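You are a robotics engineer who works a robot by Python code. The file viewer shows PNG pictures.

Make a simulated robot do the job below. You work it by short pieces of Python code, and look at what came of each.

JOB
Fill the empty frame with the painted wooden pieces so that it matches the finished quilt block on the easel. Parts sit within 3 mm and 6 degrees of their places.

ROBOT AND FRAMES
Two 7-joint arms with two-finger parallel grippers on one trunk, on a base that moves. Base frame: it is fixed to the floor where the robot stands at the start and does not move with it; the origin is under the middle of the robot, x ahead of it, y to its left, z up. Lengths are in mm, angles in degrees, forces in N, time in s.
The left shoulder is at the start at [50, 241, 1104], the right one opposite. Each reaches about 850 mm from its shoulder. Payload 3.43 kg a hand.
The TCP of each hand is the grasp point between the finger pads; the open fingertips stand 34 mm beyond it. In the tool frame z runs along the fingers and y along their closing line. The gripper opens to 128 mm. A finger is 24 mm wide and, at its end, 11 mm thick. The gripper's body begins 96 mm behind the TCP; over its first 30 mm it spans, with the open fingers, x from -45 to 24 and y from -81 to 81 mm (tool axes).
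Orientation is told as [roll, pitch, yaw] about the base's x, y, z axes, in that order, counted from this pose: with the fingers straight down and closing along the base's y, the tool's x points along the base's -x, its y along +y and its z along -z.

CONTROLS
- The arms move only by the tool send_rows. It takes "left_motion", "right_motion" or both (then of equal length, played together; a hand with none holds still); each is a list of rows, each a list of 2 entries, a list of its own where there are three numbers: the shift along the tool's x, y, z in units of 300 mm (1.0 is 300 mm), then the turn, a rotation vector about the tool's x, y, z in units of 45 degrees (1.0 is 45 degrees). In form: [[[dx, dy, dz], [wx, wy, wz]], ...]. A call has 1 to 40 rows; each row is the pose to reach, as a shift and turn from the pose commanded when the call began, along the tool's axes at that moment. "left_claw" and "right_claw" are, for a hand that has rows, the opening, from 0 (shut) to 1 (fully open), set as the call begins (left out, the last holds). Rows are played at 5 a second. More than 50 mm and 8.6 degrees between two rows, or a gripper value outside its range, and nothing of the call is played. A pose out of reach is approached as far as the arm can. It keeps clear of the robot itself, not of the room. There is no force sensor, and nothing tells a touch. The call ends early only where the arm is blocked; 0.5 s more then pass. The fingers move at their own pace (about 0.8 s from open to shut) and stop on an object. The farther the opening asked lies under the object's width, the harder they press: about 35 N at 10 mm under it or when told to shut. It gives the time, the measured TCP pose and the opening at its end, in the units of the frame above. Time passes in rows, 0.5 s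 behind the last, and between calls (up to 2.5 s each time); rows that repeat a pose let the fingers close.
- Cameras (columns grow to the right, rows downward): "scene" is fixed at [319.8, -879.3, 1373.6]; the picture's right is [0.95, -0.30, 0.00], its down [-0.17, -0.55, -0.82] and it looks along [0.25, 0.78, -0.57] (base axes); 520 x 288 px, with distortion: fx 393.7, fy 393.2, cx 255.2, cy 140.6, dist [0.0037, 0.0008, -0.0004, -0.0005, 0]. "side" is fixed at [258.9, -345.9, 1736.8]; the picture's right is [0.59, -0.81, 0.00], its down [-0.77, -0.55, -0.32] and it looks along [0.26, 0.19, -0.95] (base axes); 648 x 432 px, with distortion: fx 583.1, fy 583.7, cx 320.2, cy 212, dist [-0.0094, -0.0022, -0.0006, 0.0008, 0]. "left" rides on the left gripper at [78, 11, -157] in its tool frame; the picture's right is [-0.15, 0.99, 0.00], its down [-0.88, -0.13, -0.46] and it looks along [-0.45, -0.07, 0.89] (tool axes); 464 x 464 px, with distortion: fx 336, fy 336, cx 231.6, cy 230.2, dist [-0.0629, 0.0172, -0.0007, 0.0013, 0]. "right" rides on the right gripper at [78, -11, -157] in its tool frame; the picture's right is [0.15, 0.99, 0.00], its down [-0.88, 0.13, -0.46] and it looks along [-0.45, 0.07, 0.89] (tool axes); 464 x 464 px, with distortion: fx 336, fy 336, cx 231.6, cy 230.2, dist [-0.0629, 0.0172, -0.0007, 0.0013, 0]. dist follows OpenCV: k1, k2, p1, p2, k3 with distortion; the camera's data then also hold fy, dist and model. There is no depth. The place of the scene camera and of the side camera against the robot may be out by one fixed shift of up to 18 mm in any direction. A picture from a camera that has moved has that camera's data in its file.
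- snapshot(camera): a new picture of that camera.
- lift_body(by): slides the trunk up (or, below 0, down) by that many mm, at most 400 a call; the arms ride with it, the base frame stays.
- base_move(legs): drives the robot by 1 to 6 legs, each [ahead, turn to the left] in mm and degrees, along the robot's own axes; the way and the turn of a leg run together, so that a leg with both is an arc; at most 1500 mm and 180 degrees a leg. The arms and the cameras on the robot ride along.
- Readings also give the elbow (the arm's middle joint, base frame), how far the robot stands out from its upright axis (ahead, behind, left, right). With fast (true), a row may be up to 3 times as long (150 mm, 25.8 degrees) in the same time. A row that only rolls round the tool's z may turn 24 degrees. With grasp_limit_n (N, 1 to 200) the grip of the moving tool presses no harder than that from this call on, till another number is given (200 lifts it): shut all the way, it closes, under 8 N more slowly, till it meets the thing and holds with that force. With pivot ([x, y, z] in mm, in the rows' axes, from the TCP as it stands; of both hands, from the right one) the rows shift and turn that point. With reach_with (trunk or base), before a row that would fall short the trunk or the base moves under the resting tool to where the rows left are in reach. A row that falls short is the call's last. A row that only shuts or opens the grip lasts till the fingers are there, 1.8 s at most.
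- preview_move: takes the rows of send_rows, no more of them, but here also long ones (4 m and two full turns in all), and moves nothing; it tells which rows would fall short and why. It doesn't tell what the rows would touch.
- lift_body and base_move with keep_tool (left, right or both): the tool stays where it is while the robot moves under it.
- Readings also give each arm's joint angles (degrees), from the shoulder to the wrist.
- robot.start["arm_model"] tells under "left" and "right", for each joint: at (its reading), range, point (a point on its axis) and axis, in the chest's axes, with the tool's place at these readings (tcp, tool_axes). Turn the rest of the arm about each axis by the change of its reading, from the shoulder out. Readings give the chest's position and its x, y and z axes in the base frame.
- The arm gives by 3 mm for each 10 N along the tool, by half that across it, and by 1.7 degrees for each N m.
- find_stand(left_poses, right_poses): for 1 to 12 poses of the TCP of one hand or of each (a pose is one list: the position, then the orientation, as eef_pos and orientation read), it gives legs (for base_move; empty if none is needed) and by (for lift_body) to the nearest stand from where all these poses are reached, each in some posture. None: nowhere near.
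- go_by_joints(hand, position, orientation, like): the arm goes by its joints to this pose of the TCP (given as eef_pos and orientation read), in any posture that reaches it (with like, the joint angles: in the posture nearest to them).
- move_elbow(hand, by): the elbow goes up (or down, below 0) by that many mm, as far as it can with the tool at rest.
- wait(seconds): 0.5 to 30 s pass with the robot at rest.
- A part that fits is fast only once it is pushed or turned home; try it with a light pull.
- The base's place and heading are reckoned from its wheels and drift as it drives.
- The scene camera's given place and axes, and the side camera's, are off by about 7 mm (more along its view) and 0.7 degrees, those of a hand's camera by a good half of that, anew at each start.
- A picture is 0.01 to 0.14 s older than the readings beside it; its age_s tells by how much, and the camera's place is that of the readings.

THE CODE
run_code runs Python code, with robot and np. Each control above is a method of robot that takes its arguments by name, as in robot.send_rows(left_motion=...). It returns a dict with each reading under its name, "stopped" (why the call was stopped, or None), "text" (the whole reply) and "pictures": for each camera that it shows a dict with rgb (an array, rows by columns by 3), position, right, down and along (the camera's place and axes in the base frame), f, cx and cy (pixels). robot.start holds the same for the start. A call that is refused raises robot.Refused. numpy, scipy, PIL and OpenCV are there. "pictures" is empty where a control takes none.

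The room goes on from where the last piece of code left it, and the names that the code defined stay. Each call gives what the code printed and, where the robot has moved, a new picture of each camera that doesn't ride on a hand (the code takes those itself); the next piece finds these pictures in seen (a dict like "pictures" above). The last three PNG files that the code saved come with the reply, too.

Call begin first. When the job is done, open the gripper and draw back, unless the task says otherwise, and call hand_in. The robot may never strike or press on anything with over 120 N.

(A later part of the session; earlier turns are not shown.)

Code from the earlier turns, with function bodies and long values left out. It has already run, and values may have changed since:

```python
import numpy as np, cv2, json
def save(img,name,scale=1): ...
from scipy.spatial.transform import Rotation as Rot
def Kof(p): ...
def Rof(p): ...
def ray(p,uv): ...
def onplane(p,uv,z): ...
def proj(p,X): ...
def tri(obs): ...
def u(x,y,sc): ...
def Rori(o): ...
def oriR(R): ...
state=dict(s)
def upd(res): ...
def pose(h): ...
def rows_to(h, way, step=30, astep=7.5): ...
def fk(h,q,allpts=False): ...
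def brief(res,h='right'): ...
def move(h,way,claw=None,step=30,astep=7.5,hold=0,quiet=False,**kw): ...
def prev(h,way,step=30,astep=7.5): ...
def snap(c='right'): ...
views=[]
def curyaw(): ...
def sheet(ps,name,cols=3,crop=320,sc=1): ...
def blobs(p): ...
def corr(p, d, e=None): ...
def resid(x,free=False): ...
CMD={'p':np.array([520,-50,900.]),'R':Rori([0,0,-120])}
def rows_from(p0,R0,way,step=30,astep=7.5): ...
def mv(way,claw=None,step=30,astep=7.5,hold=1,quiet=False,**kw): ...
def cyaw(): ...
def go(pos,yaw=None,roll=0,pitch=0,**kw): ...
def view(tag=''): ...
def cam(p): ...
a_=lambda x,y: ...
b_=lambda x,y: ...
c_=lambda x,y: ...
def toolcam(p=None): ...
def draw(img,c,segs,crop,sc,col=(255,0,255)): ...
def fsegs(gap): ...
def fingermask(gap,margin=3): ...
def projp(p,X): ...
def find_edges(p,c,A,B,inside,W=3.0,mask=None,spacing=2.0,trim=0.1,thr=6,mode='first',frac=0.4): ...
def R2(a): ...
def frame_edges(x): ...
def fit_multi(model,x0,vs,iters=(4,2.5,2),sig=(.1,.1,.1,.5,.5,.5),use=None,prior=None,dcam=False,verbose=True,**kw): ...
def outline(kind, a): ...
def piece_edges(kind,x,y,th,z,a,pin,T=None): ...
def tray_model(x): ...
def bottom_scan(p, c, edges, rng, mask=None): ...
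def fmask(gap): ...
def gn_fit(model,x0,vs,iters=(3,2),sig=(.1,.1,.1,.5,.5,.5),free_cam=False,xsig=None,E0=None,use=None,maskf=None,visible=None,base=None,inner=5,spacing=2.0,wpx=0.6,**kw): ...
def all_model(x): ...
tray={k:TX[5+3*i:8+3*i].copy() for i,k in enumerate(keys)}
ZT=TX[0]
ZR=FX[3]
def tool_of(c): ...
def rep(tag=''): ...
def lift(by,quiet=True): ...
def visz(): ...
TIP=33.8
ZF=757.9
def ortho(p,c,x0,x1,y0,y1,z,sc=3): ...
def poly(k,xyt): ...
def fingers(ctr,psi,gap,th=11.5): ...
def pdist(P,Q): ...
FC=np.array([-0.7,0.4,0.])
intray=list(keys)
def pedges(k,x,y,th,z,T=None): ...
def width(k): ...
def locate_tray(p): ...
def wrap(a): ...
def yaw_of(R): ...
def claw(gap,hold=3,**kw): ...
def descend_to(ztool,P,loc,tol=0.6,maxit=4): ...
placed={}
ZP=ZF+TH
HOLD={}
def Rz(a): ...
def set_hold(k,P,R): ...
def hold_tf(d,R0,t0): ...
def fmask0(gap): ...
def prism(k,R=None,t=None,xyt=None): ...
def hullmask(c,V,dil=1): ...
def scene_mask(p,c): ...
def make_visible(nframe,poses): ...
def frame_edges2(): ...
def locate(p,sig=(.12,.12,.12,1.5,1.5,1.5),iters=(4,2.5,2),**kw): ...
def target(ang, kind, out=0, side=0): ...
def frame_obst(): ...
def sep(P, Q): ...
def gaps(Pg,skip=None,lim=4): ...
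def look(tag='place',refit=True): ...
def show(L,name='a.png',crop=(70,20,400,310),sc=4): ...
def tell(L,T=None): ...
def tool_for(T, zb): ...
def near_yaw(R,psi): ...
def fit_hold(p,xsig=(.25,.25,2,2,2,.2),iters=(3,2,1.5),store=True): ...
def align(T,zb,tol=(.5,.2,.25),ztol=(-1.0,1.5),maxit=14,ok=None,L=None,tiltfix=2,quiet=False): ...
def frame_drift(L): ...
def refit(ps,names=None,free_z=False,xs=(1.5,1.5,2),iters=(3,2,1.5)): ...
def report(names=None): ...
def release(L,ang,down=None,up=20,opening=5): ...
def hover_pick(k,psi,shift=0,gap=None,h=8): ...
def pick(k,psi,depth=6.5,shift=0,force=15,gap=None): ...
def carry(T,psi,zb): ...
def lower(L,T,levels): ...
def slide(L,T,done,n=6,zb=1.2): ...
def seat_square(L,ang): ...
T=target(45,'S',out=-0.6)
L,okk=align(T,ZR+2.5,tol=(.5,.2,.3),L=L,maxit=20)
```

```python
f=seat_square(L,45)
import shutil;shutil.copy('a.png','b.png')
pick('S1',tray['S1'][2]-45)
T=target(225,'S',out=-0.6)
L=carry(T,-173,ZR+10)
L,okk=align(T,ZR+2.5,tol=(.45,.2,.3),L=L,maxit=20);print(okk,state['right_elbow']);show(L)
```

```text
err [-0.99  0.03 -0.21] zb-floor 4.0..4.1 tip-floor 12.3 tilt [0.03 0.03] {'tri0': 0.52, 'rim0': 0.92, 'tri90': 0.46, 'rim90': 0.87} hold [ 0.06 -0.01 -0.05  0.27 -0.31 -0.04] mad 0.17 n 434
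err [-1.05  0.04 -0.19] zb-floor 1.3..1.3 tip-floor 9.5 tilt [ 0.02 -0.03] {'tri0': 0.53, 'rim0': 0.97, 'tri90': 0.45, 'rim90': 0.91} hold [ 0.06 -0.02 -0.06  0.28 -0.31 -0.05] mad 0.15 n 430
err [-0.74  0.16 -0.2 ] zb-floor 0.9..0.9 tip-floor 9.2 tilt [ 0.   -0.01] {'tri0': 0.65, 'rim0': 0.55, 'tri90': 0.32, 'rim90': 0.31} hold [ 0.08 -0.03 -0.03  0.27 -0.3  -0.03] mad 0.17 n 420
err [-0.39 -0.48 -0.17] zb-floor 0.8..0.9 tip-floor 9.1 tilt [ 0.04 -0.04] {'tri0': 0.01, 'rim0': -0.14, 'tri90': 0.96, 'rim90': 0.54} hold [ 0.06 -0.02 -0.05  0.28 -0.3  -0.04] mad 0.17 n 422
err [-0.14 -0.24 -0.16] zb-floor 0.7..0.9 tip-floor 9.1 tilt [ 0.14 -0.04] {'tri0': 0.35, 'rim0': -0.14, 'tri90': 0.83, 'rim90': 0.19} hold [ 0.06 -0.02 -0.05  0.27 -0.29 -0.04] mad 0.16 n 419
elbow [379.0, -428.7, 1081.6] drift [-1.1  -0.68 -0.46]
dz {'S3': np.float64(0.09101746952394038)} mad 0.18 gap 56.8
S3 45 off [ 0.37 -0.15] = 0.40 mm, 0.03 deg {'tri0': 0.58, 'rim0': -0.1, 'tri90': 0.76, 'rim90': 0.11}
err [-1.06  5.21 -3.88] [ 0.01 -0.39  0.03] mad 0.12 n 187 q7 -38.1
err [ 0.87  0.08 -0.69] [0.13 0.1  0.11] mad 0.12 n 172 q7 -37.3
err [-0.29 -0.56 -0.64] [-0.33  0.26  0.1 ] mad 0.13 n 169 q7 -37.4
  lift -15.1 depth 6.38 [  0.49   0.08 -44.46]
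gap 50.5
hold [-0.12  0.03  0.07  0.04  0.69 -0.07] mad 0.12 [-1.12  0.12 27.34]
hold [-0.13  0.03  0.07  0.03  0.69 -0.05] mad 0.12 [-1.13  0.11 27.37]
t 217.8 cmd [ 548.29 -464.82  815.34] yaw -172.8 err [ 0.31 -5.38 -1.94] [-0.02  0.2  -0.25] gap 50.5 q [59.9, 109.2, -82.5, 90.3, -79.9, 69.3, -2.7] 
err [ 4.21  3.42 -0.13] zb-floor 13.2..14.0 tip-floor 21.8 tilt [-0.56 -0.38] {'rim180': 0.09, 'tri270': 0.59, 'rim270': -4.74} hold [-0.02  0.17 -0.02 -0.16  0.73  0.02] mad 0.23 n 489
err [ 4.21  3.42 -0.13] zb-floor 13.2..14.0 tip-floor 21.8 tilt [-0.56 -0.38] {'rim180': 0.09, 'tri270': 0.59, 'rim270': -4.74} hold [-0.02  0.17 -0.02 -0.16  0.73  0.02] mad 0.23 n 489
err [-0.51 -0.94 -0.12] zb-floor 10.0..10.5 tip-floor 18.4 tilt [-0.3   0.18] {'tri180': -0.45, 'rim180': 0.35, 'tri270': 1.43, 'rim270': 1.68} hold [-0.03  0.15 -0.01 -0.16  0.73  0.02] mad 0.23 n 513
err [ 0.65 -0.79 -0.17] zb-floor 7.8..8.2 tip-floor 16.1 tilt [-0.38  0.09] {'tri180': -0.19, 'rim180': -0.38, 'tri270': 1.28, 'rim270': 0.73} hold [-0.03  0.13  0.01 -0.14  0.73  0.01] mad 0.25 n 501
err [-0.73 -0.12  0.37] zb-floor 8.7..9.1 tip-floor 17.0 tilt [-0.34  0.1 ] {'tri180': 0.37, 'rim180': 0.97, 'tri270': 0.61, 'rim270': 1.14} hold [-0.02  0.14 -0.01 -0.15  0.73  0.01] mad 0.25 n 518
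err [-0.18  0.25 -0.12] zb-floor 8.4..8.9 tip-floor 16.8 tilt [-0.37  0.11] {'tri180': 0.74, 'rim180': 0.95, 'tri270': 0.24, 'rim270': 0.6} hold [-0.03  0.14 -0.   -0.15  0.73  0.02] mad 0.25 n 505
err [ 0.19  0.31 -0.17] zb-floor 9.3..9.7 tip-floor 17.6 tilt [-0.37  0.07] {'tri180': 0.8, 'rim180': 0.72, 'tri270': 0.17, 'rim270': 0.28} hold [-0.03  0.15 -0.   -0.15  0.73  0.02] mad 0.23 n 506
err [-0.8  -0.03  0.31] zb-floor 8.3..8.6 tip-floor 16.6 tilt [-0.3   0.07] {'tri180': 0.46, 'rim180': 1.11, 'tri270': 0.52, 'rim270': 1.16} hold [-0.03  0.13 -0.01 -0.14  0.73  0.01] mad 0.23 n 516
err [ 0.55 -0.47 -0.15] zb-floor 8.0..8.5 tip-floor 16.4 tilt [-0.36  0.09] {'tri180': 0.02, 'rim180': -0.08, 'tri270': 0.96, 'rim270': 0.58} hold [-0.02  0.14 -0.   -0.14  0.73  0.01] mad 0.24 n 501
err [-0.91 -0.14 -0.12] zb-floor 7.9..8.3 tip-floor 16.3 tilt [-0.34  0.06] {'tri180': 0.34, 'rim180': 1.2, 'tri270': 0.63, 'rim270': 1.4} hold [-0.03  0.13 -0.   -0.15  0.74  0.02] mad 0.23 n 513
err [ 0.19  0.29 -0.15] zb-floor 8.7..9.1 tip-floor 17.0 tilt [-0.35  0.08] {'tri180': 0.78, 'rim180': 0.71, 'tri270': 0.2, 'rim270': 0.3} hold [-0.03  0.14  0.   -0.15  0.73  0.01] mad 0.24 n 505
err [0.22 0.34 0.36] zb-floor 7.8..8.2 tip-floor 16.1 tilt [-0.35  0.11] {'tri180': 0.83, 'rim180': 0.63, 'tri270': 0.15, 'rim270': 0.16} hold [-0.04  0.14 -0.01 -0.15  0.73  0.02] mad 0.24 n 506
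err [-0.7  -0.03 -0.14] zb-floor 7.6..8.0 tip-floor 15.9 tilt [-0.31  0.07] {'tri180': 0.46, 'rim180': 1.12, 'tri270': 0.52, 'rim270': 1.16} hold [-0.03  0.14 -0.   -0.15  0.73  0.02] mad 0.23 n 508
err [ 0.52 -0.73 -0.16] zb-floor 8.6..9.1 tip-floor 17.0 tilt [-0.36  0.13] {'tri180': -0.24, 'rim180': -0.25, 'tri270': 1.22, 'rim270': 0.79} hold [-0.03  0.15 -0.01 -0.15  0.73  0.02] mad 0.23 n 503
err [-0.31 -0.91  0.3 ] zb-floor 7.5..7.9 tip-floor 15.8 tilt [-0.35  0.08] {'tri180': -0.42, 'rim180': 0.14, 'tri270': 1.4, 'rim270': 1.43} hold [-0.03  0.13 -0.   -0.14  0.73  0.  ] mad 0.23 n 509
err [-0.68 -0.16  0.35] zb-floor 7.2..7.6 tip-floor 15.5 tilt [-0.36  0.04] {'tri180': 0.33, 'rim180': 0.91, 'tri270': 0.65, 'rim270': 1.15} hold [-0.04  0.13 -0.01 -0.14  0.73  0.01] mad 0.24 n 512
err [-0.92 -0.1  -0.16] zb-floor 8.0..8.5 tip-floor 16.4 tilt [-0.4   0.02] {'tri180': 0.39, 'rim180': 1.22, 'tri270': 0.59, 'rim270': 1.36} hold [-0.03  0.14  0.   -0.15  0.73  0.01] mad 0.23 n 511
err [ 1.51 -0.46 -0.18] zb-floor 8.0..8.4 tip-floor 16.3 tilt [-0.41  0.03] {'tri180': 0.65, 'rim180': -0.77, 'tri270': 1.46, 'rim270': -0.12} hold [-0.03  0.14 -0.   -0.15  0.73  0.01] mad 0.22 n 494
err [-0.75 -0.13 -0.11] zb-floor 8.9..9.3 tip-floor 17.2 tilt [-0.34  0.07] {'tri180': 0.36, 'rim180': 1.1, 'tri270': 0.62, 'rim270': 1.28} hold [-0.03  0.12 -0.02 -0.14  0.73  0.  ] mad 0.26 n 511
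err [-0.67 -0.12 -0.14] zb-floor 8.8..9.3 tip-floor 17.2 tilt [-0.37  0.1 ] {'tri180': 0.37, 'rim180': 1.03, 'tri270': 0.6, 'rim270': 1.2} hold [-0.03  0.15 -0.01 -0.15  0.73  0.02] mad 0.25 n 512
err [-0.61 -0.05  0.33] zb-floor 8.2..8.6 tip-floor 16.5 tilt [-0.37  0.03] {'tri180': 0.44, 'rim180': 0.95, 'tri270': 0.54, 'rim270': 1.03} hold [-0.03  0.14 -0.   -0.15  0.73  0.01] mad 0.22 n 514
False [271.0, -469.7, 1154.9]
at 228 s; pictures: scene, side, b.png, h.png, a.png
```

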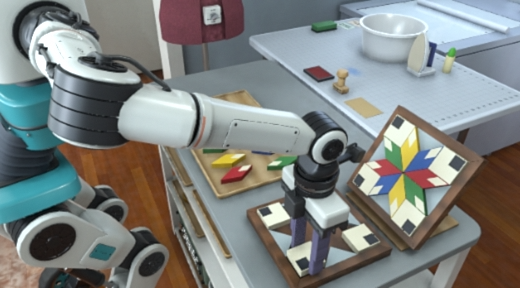

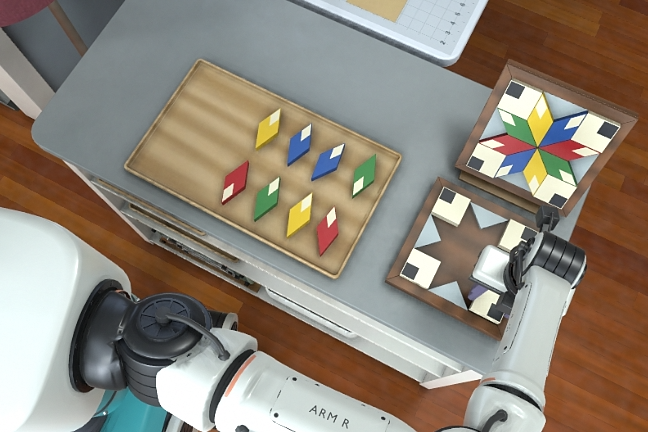

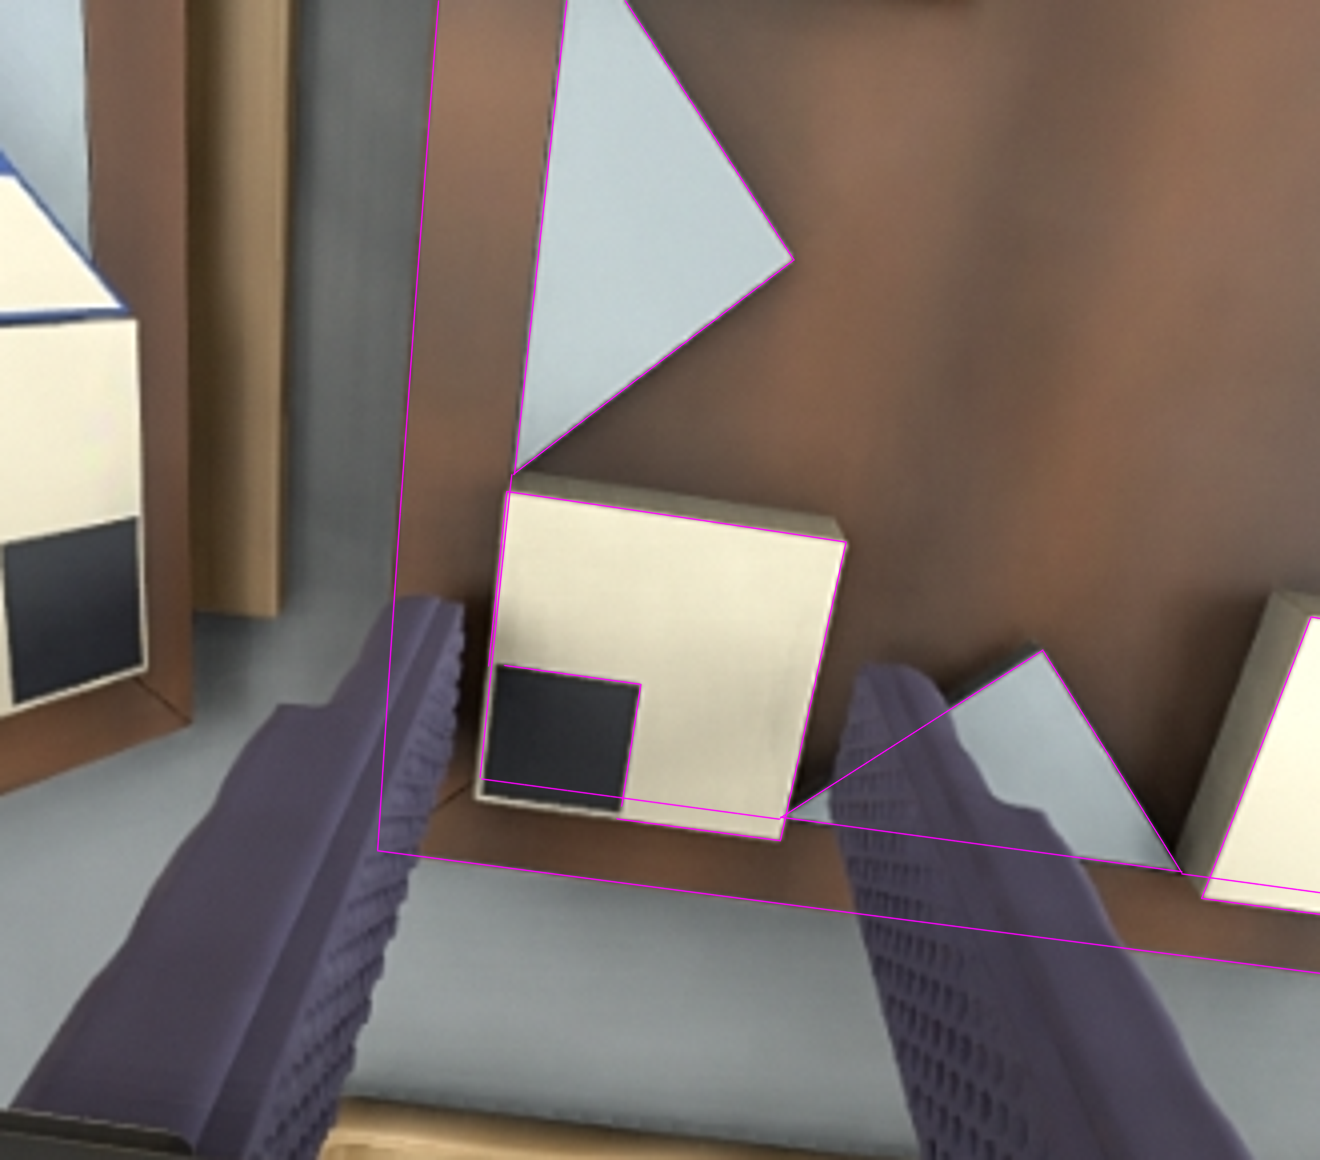

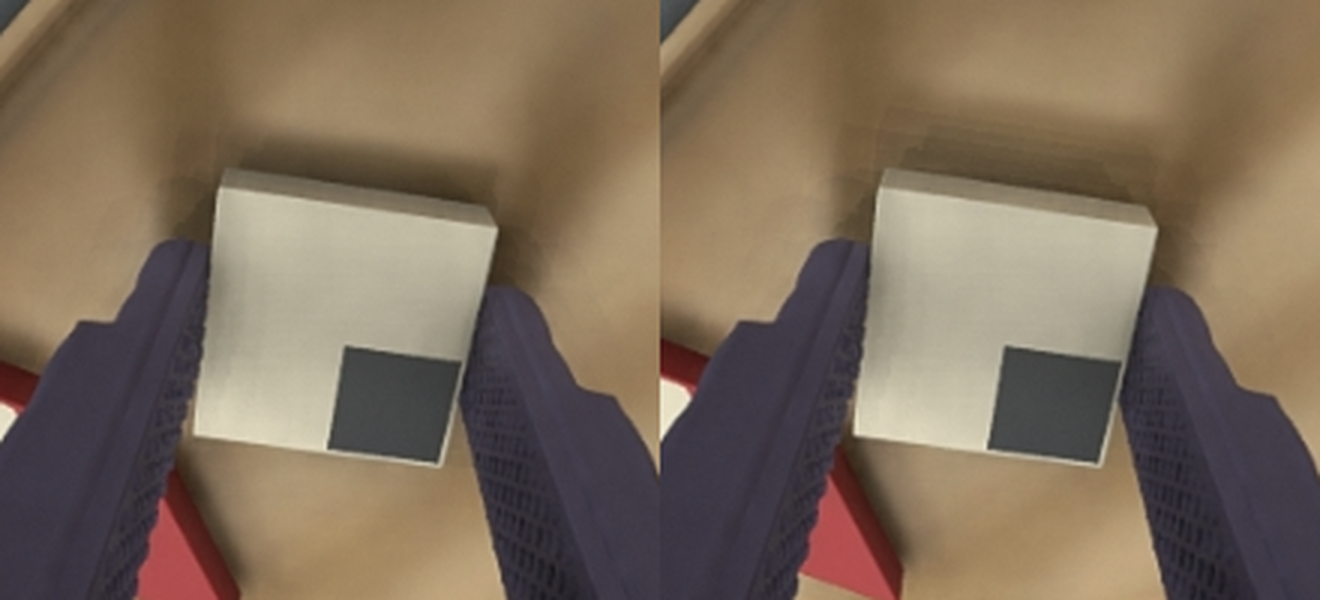

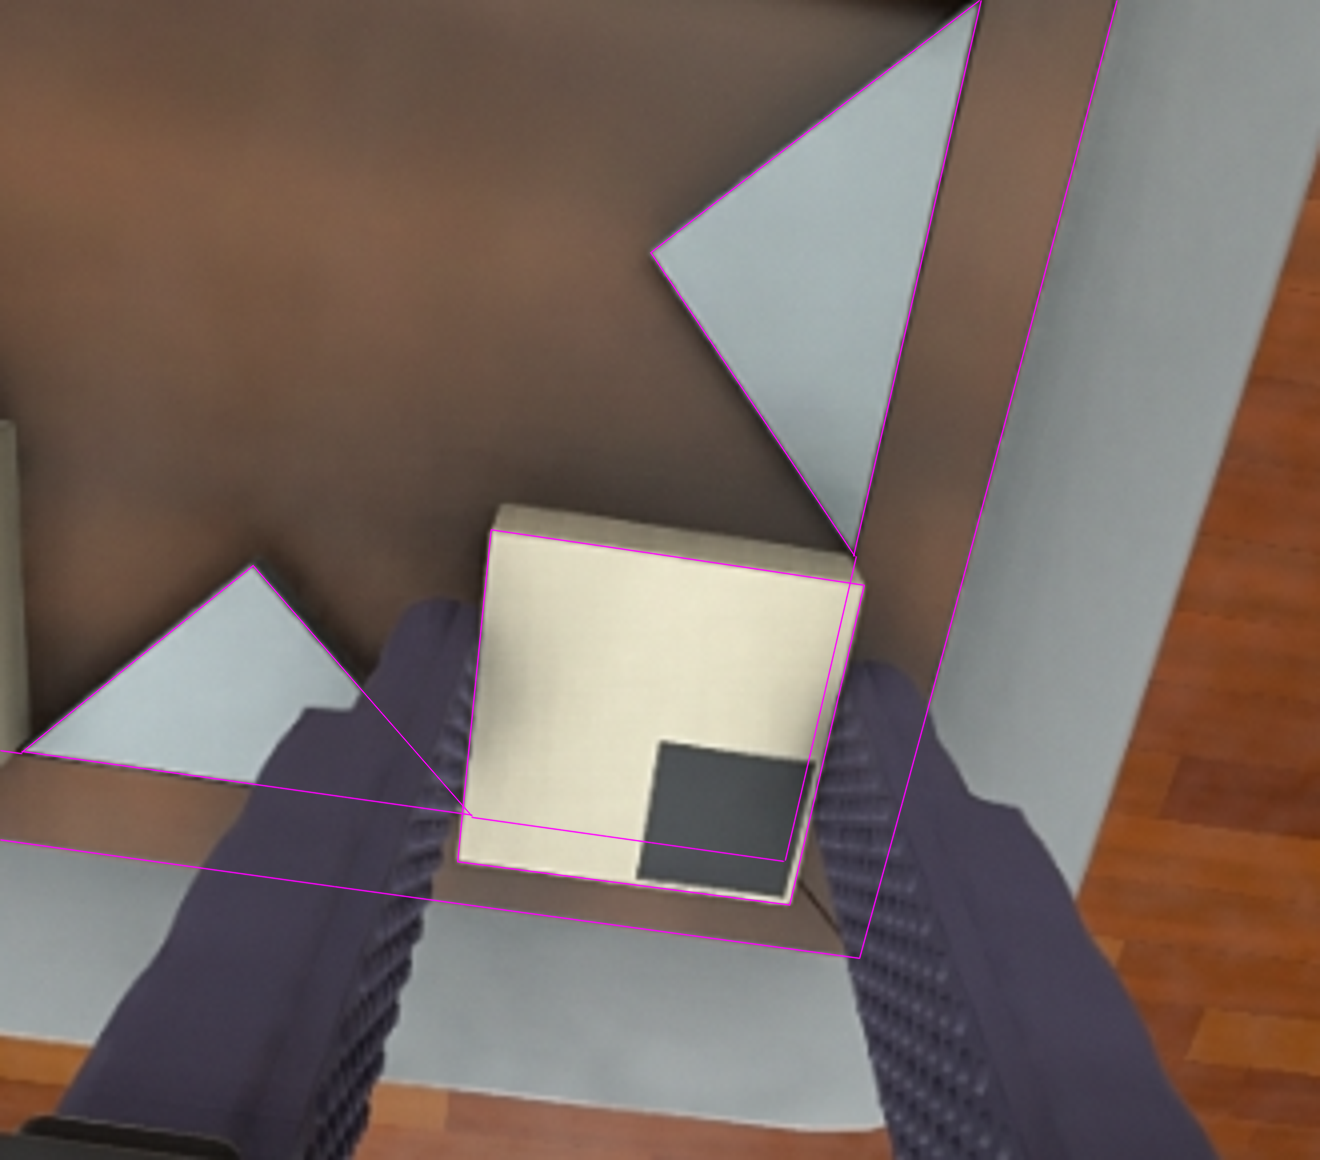

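```python
f=seat_square(L,225);shutil.copy('a.png','b.png')
go([*CMD['p'][:2],860],quiet=True,hold=0)
sv=[]
for pos,yaw in [([555,-400,865],-173),([610,-425,865],-83)]:
    go(pos,yaw,hold=2,claw=1.0);sv.append(view('survey'))
f=refit(sv,free_z=True);print(f['dz'],f['mad'],f['E']);report()
# look at the easel from the front
go([600,-390,930],-60,quiet=True)
print(prev('right',[([640,-385,930],Rori([0,-25,-10]))])['text'])
```

```text
err [-0.94 -0.06  0.32] zb-floor 3.8..4.1 tip-floor 12.1 tilt [-0.31 -0.04] {'tri180': 0.43, 'rim180': 0.77, 'tri270': 0.55, 'rim270': 0.85} hold [-0.04  0.08  0.01 -0.12  0.74 -0.01] mad 0.23 n 503
err [-1.15 -0.04  0.32] zb-floor 1.0..1.4 tip-floor 9.3 tilt [-0.37 -0.04] {'tri180': 0.45, 'rim180': 0.93, 'tri270': 0.53, 'rim270': 0.98} hold [-0.04  0.06  0.02 -0.11  0.73 -0.02] mad 0.24 n 496
err [-0.72  0.14  0.35] zb-floor 0.8..1.1 tip-floor 9.0 tilt [-0.39 -0.02] {'tri180': 0.63, 'rim180': 0.45, 'tri270': 0.35, 'rim270': 0.26} hold [-0.03  0.06  0.03 -0.1   0.73 -0.02] mad 0.23 n 488
err [-0.63  0.16  0.3 ] zb-floor 0.7..1.1 tip-floor 9.0 tilt [-0.42 -0.03] {'tri180': 0.65, 'rim180': 0.42, 'tri270': 0.33, 'rim270': 0.2} hold [-0.03  0.07  0.04 -0.11  0.73 -0.02] mad 0.24 n 488
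err [-0.2  -0.18  0.24] zb-floor 1.7..2.2 tip-floor 10.1 tilt [-0.47  0.14] {'tri180': 0.53, 'rim180': -0.09, 'tri270': 0.67, 'rim270': 0.16} hold [-0.02  0.08  0.03 -0.11  0.73 -0.02] mad 0.24 n 491
elbow [264.1, -470.5, 1149.6] drift [ 0.8   0.52 -1.57]
 zb-floor 0.1..0.6 tip-floor 8.4 tilt [-0.4   0.17] {'tri180': 0.38, 'rim180': -0.13, 'tri270': 0.81, 'rim270': 0.32} hold [-0.04  0.05  0.02 -0.09  0.74 -0.04] mad 0.21 n 486
dz {'S1': np.float64(-0.34242364727920066)} mad 0.19 gap 57.3
S1 225 off [ 0.14 -0.08] = 0.17 mm, 0.01 deg {'tri180': 0.46, 'rim180': 0.12, 'tri270': 0.57, 'rim270': 0.24}
t 236.7 cmd [ 555. -400.  865.] yaw -173.0 err [-1.5 -2.6  1.5] [-0.01  0.1  -0.2 ] gap 127.8 q [60.1, 109.1, -73.4, 101.5, -82.8, 76.7, 10.5] 
t 239.6 cmd [ 610. -425.  865.] yaw -83.0 err [-2.7 -1.8  0.6] [ 0.29  0.14 -0.1 ] gap 127.8 q [64.5, 99.0, -73.8, 84.5, -85.1, 81.5, -86.7] 
{'S4': np.float64(0.775408154910695), 'S2': np.float64(0.0264457108872725), 'S3': np.float64(2.1234149184764344), 'S1': np.float64(-0.05757350870927973)} 0.15751761526926086 [[-0.15 -0.   -0.01  1.39 -0.79  0.12]
 [ 0.15  0.1  -0.   -0.37  0.22 -0.25]]
S4 315 off [-0.19  0.  ] = 0.19 mm, 0.16 deg {'tri0': 0.49, 'rim0': 0.34, 'tri270': 0.49, 'rim270': 0.35}
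S2 135 off [0.25 0.  ] = 0.25 mm, -0.01 deg {'tri90': 0.58, 'rim90': 0.11, 'tri180': 0.58, 'rim180': 0.1}
S3 45 off [-0.23  0.34] = 0.41 mm, -0.22 deg {'tri0': 0.83, 'rim0': 0.58, 'tri90': 0.15, 'rim90': 0.1}
S1 225 off [0.18 0.07] = 0.20 mm, 0.09 deg {'tri180': 0.62, 'rim180': 0.16, 'tri270': 0.45, 'rim270': 0.07}
every row is in reach
at 241 s; pictures: scene, side, a.png, b.png
```

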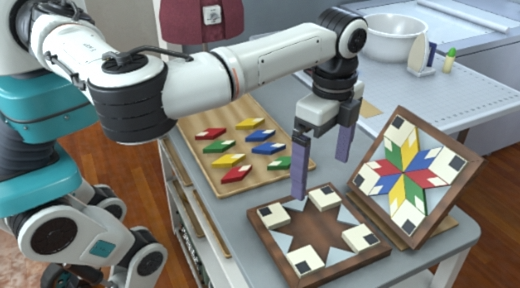

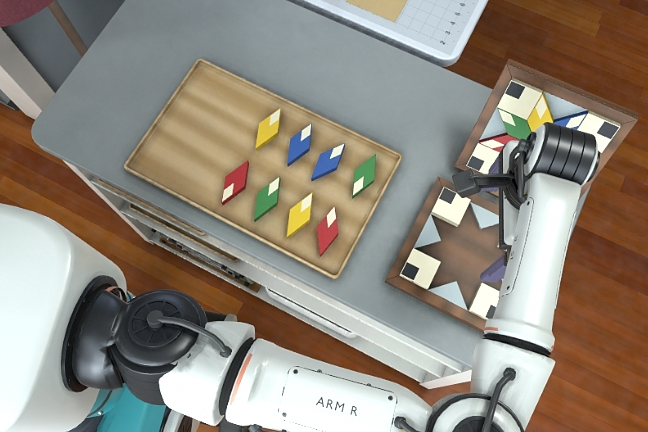

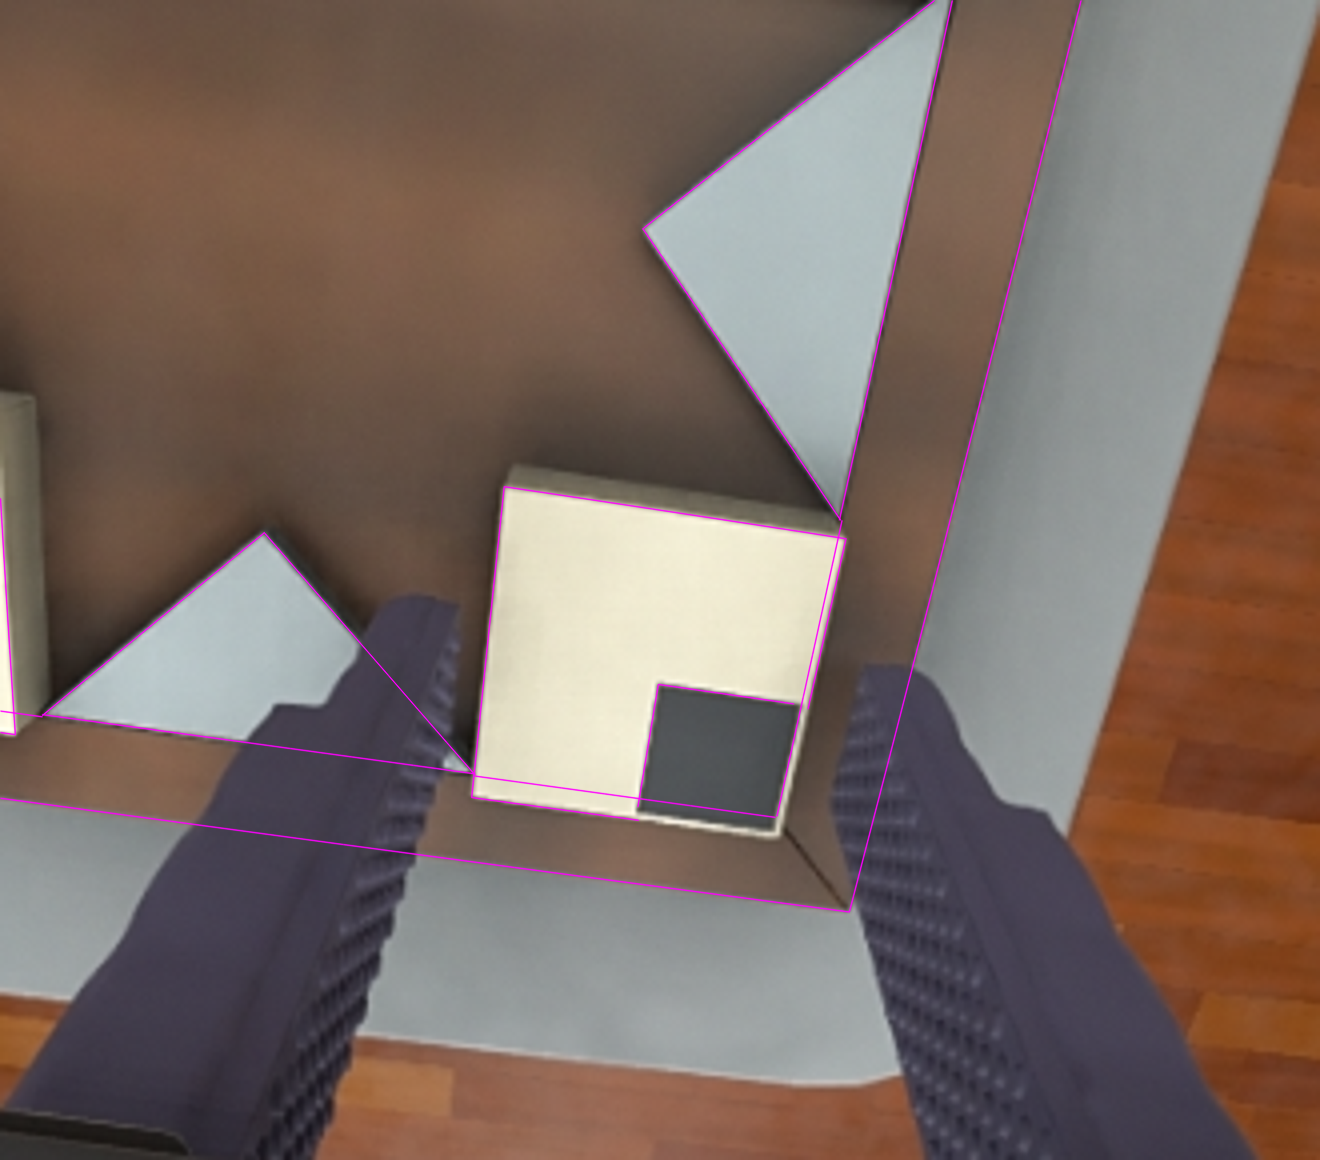

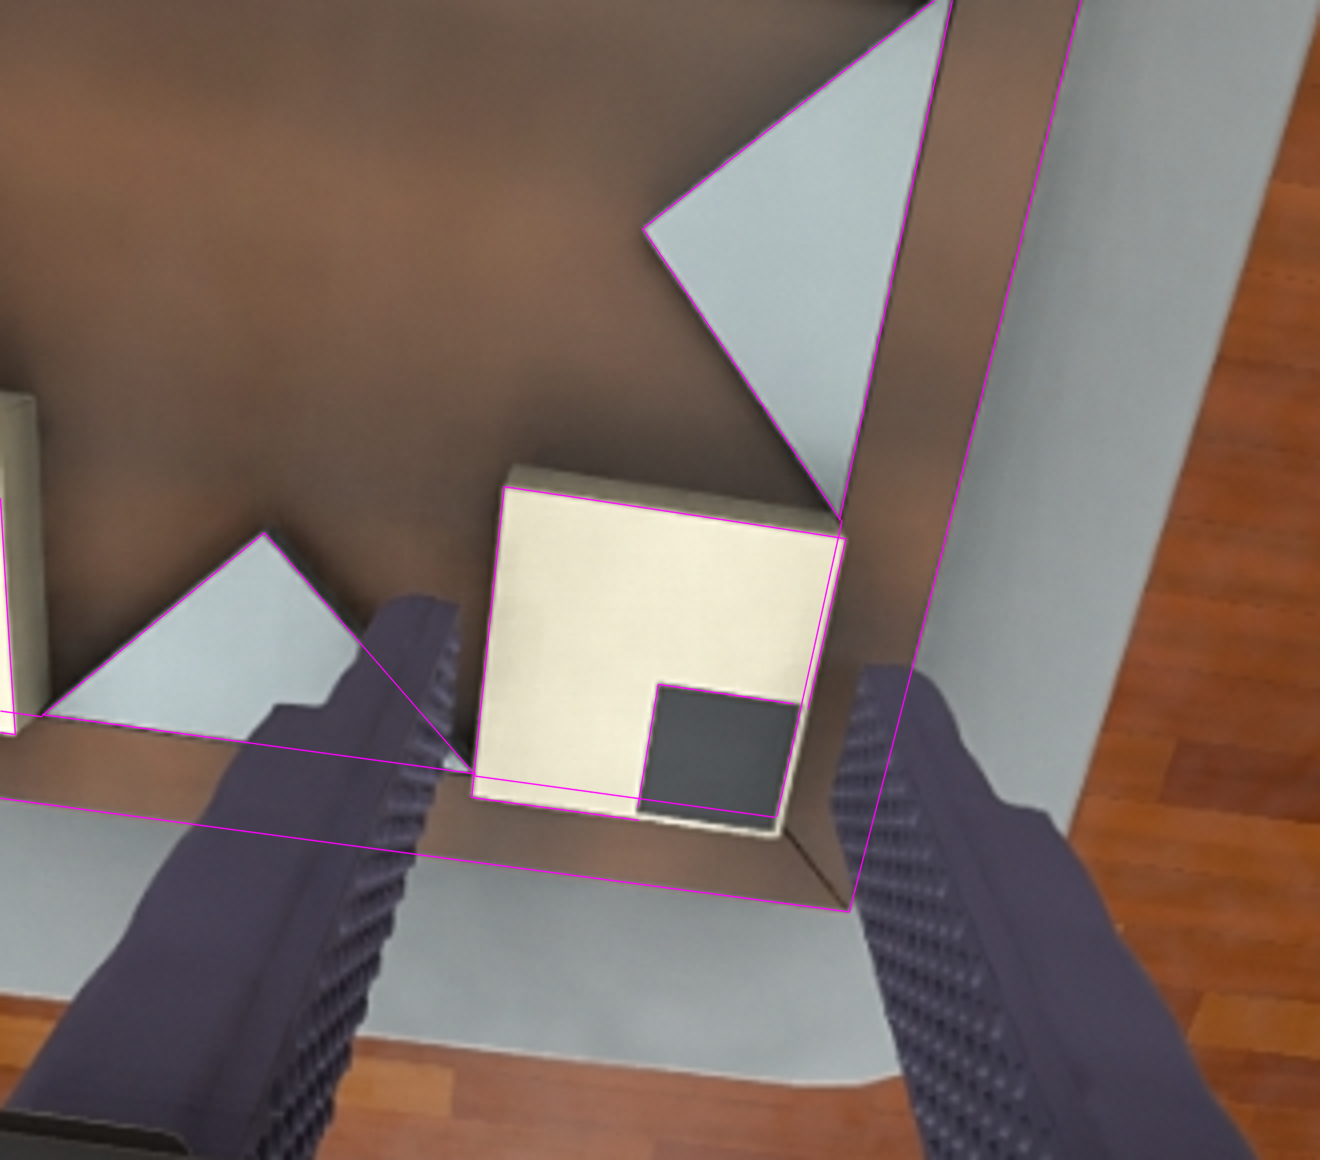

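```python
pv=[p for p in views if p['tag']=='placed']
f=refit(sv+pv[-1:]);report()
for k,p in zip(['S4','S2','S3'],pv):
    keep=dict(placed);placed.clear();placed.update({j:keep[j] for j in ['S4','S2','S3'][:['S4','S2','S3'].index(k)+1]})
    refit([p],[k]);x=placed[k];placed.clear();placed.update(keep);placed[k]=(placed[k]+x)/2
report()
go([620,-385,990],-20,quiet=True,hold=0)
way=[([640,-385,990],Rori([0,-33,-5]))]
print(robot.preview_move(right_motion=rows_from(CMD['p'],CMD['R'],way))['text'])
mv(way,hold=2);pe=view('easel')
save(np.rot90(pe['rgb'][:330],2).copy(),'a.png',3)
mv([([620,-385,990],Rori([0,0,-20]))],hold=0)
```

```text
S4 315 off [ 0.09 -0.05] = 0.11 mm, 0.12 deg {'tri0': 0.54, 'rim0': 0.2, 'tri270': 0.49, 'rim270': 0.13}
S2 135 off [0.29 0.  ] = 0.29 mm, -0.02 deg {'tri90': 0.61, 'rim90': 0.07, 'tri180': 0.62, 'rim180': 0.07}
S3 45 off [ 0.25 -0.08] = 0.26 mm, 0.12 deg {'tri0': 0.59, 'rim0': -0.0, 'tri90': 0.59, 'rim90': 0.11}
S1 225 off [0.13 0.03] = 0.13 mm, 0.05 deg {'tri180': 0.55, 'rim180': 0.19, 'tri270': 0.46, 'rim270': 0.15}
S4 315 off [ 0.19 -0.03] = 0.19 mm, 0.05 deg {'tri0': 0.54, 'rim0': 0.15, 'tri270': 0.54, 'rim270': 0.11}
S2 135 off [ 0.23 -0.08] = 0.25 mm, -0.05 deg {'tri90': 0.49, 'rim90': 0.04, 'tri180': 0.65, 'rim180': 0.15}
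S3 45 off [ 0.3  -0.09] = 0.31 mm, 0.09 deg {'tri0': 0.59, 'rim0': -0.03, 'tri90': 0.64, 'rim90': 0.1}
S1 225 off [0.13 0.03] = 0.13 mm, 0.05 deg {'tri180': 0.55, 'rim180': 0.19, 'tri270': 0.46, 'rim270': 0.15}
every row is in reach
t 243.9 cmd [ 640. -385.  990.] yaw -5.0 err [ 0.4 -2.1  1.8] [-0.13  0.41 -0.21] gap 127.8 q [72.9, 114.9, -66.9, 112.4, -97.3, 65.8, -148.1] 
t 245.3 cmd [ 620. -385.  990.] yaw -20.0 err [-0.4 -1.8  1.6] [ 0.35  0.08 -0.2 ] gap 127.8 q [67.8, 93.1, -50.3, 85.0, -90.1, 107.6, -143.1]
at 245 s; pictures: scene, side, a.png
```

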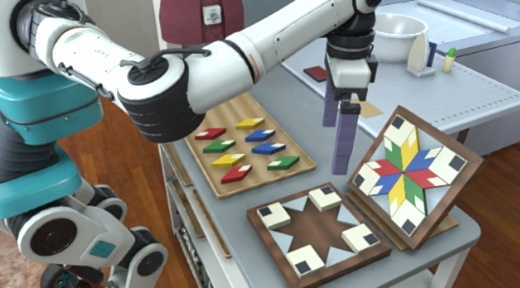

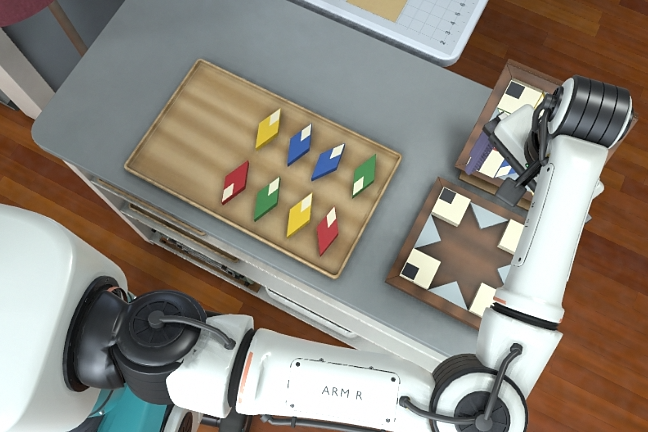

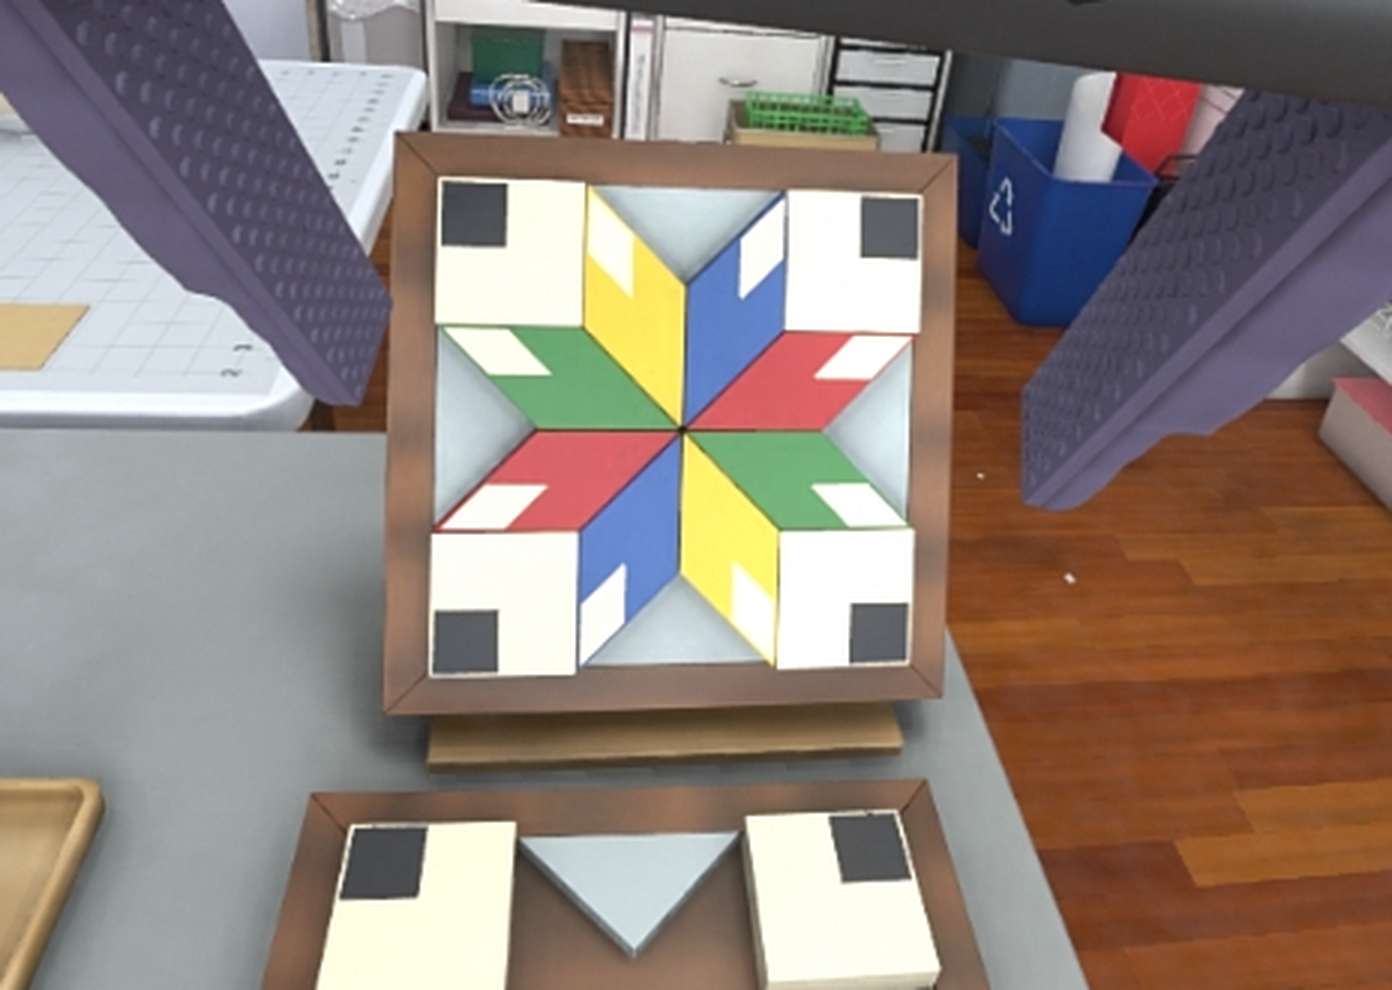

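```python
def clearance(k,psi,shift,gap):
    x=tray[k];ctr=x[:2]+(Rori([0,0,psi])@[shift,0,0])[:2]
    return sorted([(round(min(pdist(f,poly(j,tray[j])) for f in fingers(ctr,psi,gap)),1),j) for j in intray if j!=k])[:2]
def finger_gaps(L,gap=None):
    c=(L['P']+L['R']@(FC+[0,0,TIP]))[:2];Fs=fingers(c,yaw_of(L['R']),gap or width(HOLD['k']))
    return {k:round(min(sep(f,poly(k,x))[0] for f in Fs),1) for k,x in placed.items() if min(sep(f,poly(k,x))[0] for f in Fs)<8}
for k,psi,sh in [('Y2',-150.26,-6.5),('R2',-150.34,6.5),('R1',-138,-6.5),('Y1',-150.34,-6.5)]: print(k,clearance(k,psi,sh,45))
for a in (22.5,):
    print(gaps(poly('D',target(a,'D'))),gaps(poly('D',target(a,'D',out=-1.5,side=.2))),gaps(poly('D',target(a,'D',out=1.2,side=.1))))
go([600,-250,900],-90,quiet=True,hold=0)
pick('Y2',tray['Y2'][2]+22.5-180,shift=-6.5)
T=target(22.5,'D',out=-1.2,side=.25)
L=carry(T,-128,ZP+9)
L,okk=align(T,ZP+2.5,L=L,maxit=20,ok=lambda L:min(L['gaps'].values())>.6 and np.linalg.norm(L['xyt'][:2]-T[:2])<1 and abs(wrap(L['xyt'][2]-T[2]))<.4);print(okk,state['right_elbow'],finger_gaps(L));show(L)
```

```text
Y2 [(9.1, 'B2'), (48.9, 'R2')]
R2 [(15.0, 'G1'), (48.9, 'Y2')]
R1 [(11.8, 'Y1'), (53.5, 'G2')]
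Y1 [(-0.8, 'R1'), (15.0, 'G1')]
{'tri0': 0.43, 'rim0': 0.93, 'S3': 0.84} {'tri0': 1.19, 'rim0': 2.4, 'S3': 1.23} {'tri0': 0.07, 'rim0': -0.14, 'S3': 0.29}
err [-0.65  3.11 -5.43] [-0.14 -0.21 -0.03] mad 0.15 n 250 q7 43.9
err [ 0.65 -0.25  1.64] [-0.    0.29 -0.09] mad 0.16 n 266 q7 44.5
  lift -12.9 depth 5.77 [   0.12    0.24 -150.11]
  lift -1.0 depth 6.51 [   0.08    0.29 -150.13]
gap 35.6
hold [ 0.14 -0.27 -0.03 -0.25 -0.94 -0.15] mad 0.12 [ 5.94  0.25 27.17]
hold [ 0.06  0.03 -0.26 -0.32 -0.85  0.06] mad 0.11 [ 5.87  0.34 27.38]
t 264.3 cmd [ 637.9  -376.51  823.26] yaw -127.9 err [ 0.2  -1.89 -0.86] [-0.14 -0.02 -0.29] gap 35.6 q [52.7, 90.8, -64.9, 83.5, -88.2, 78.0, -34.8] 
err [-2.17 -2.73 -0.46] zb-floor 22.5..23.6 tip-floor 31.0 tilt [ 0.4  -0.56] {'tri0': -0.92, 'rim0': 2.96} hold [ 0.23 -0.31  0.08 -0.43 -1.05 -0.09] mad 0.20 n 782
err [-2.17 -2.73 -0.46] zb-floor 22.5..23.6 tip-floor 31.0 tilt [ 0.4  -0.56] {'tri0': -0.92, 'rim0': 2.96} hold [ 0.23 -0.31  0.08 -0.43 -1.05 -0.09] mad 0.20 n 782
err [-0.4   0.21  0.05] zb-floor 17.6..18.1 tip-floor 25.7 tilt [-0.02 -0.36] {'tri0': 1.46, 'rim0': 2.61, 'S3': 1.03} hold [ 0.17 -0.37  0.06 -0.34 -1.03 -0.15] mad 0.23 n 718
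True [351.4, -446.6, 1119.4] {'S3': np.float64(4.2)}
at 265 s; pictures: scene, side, h.png, a.png
```

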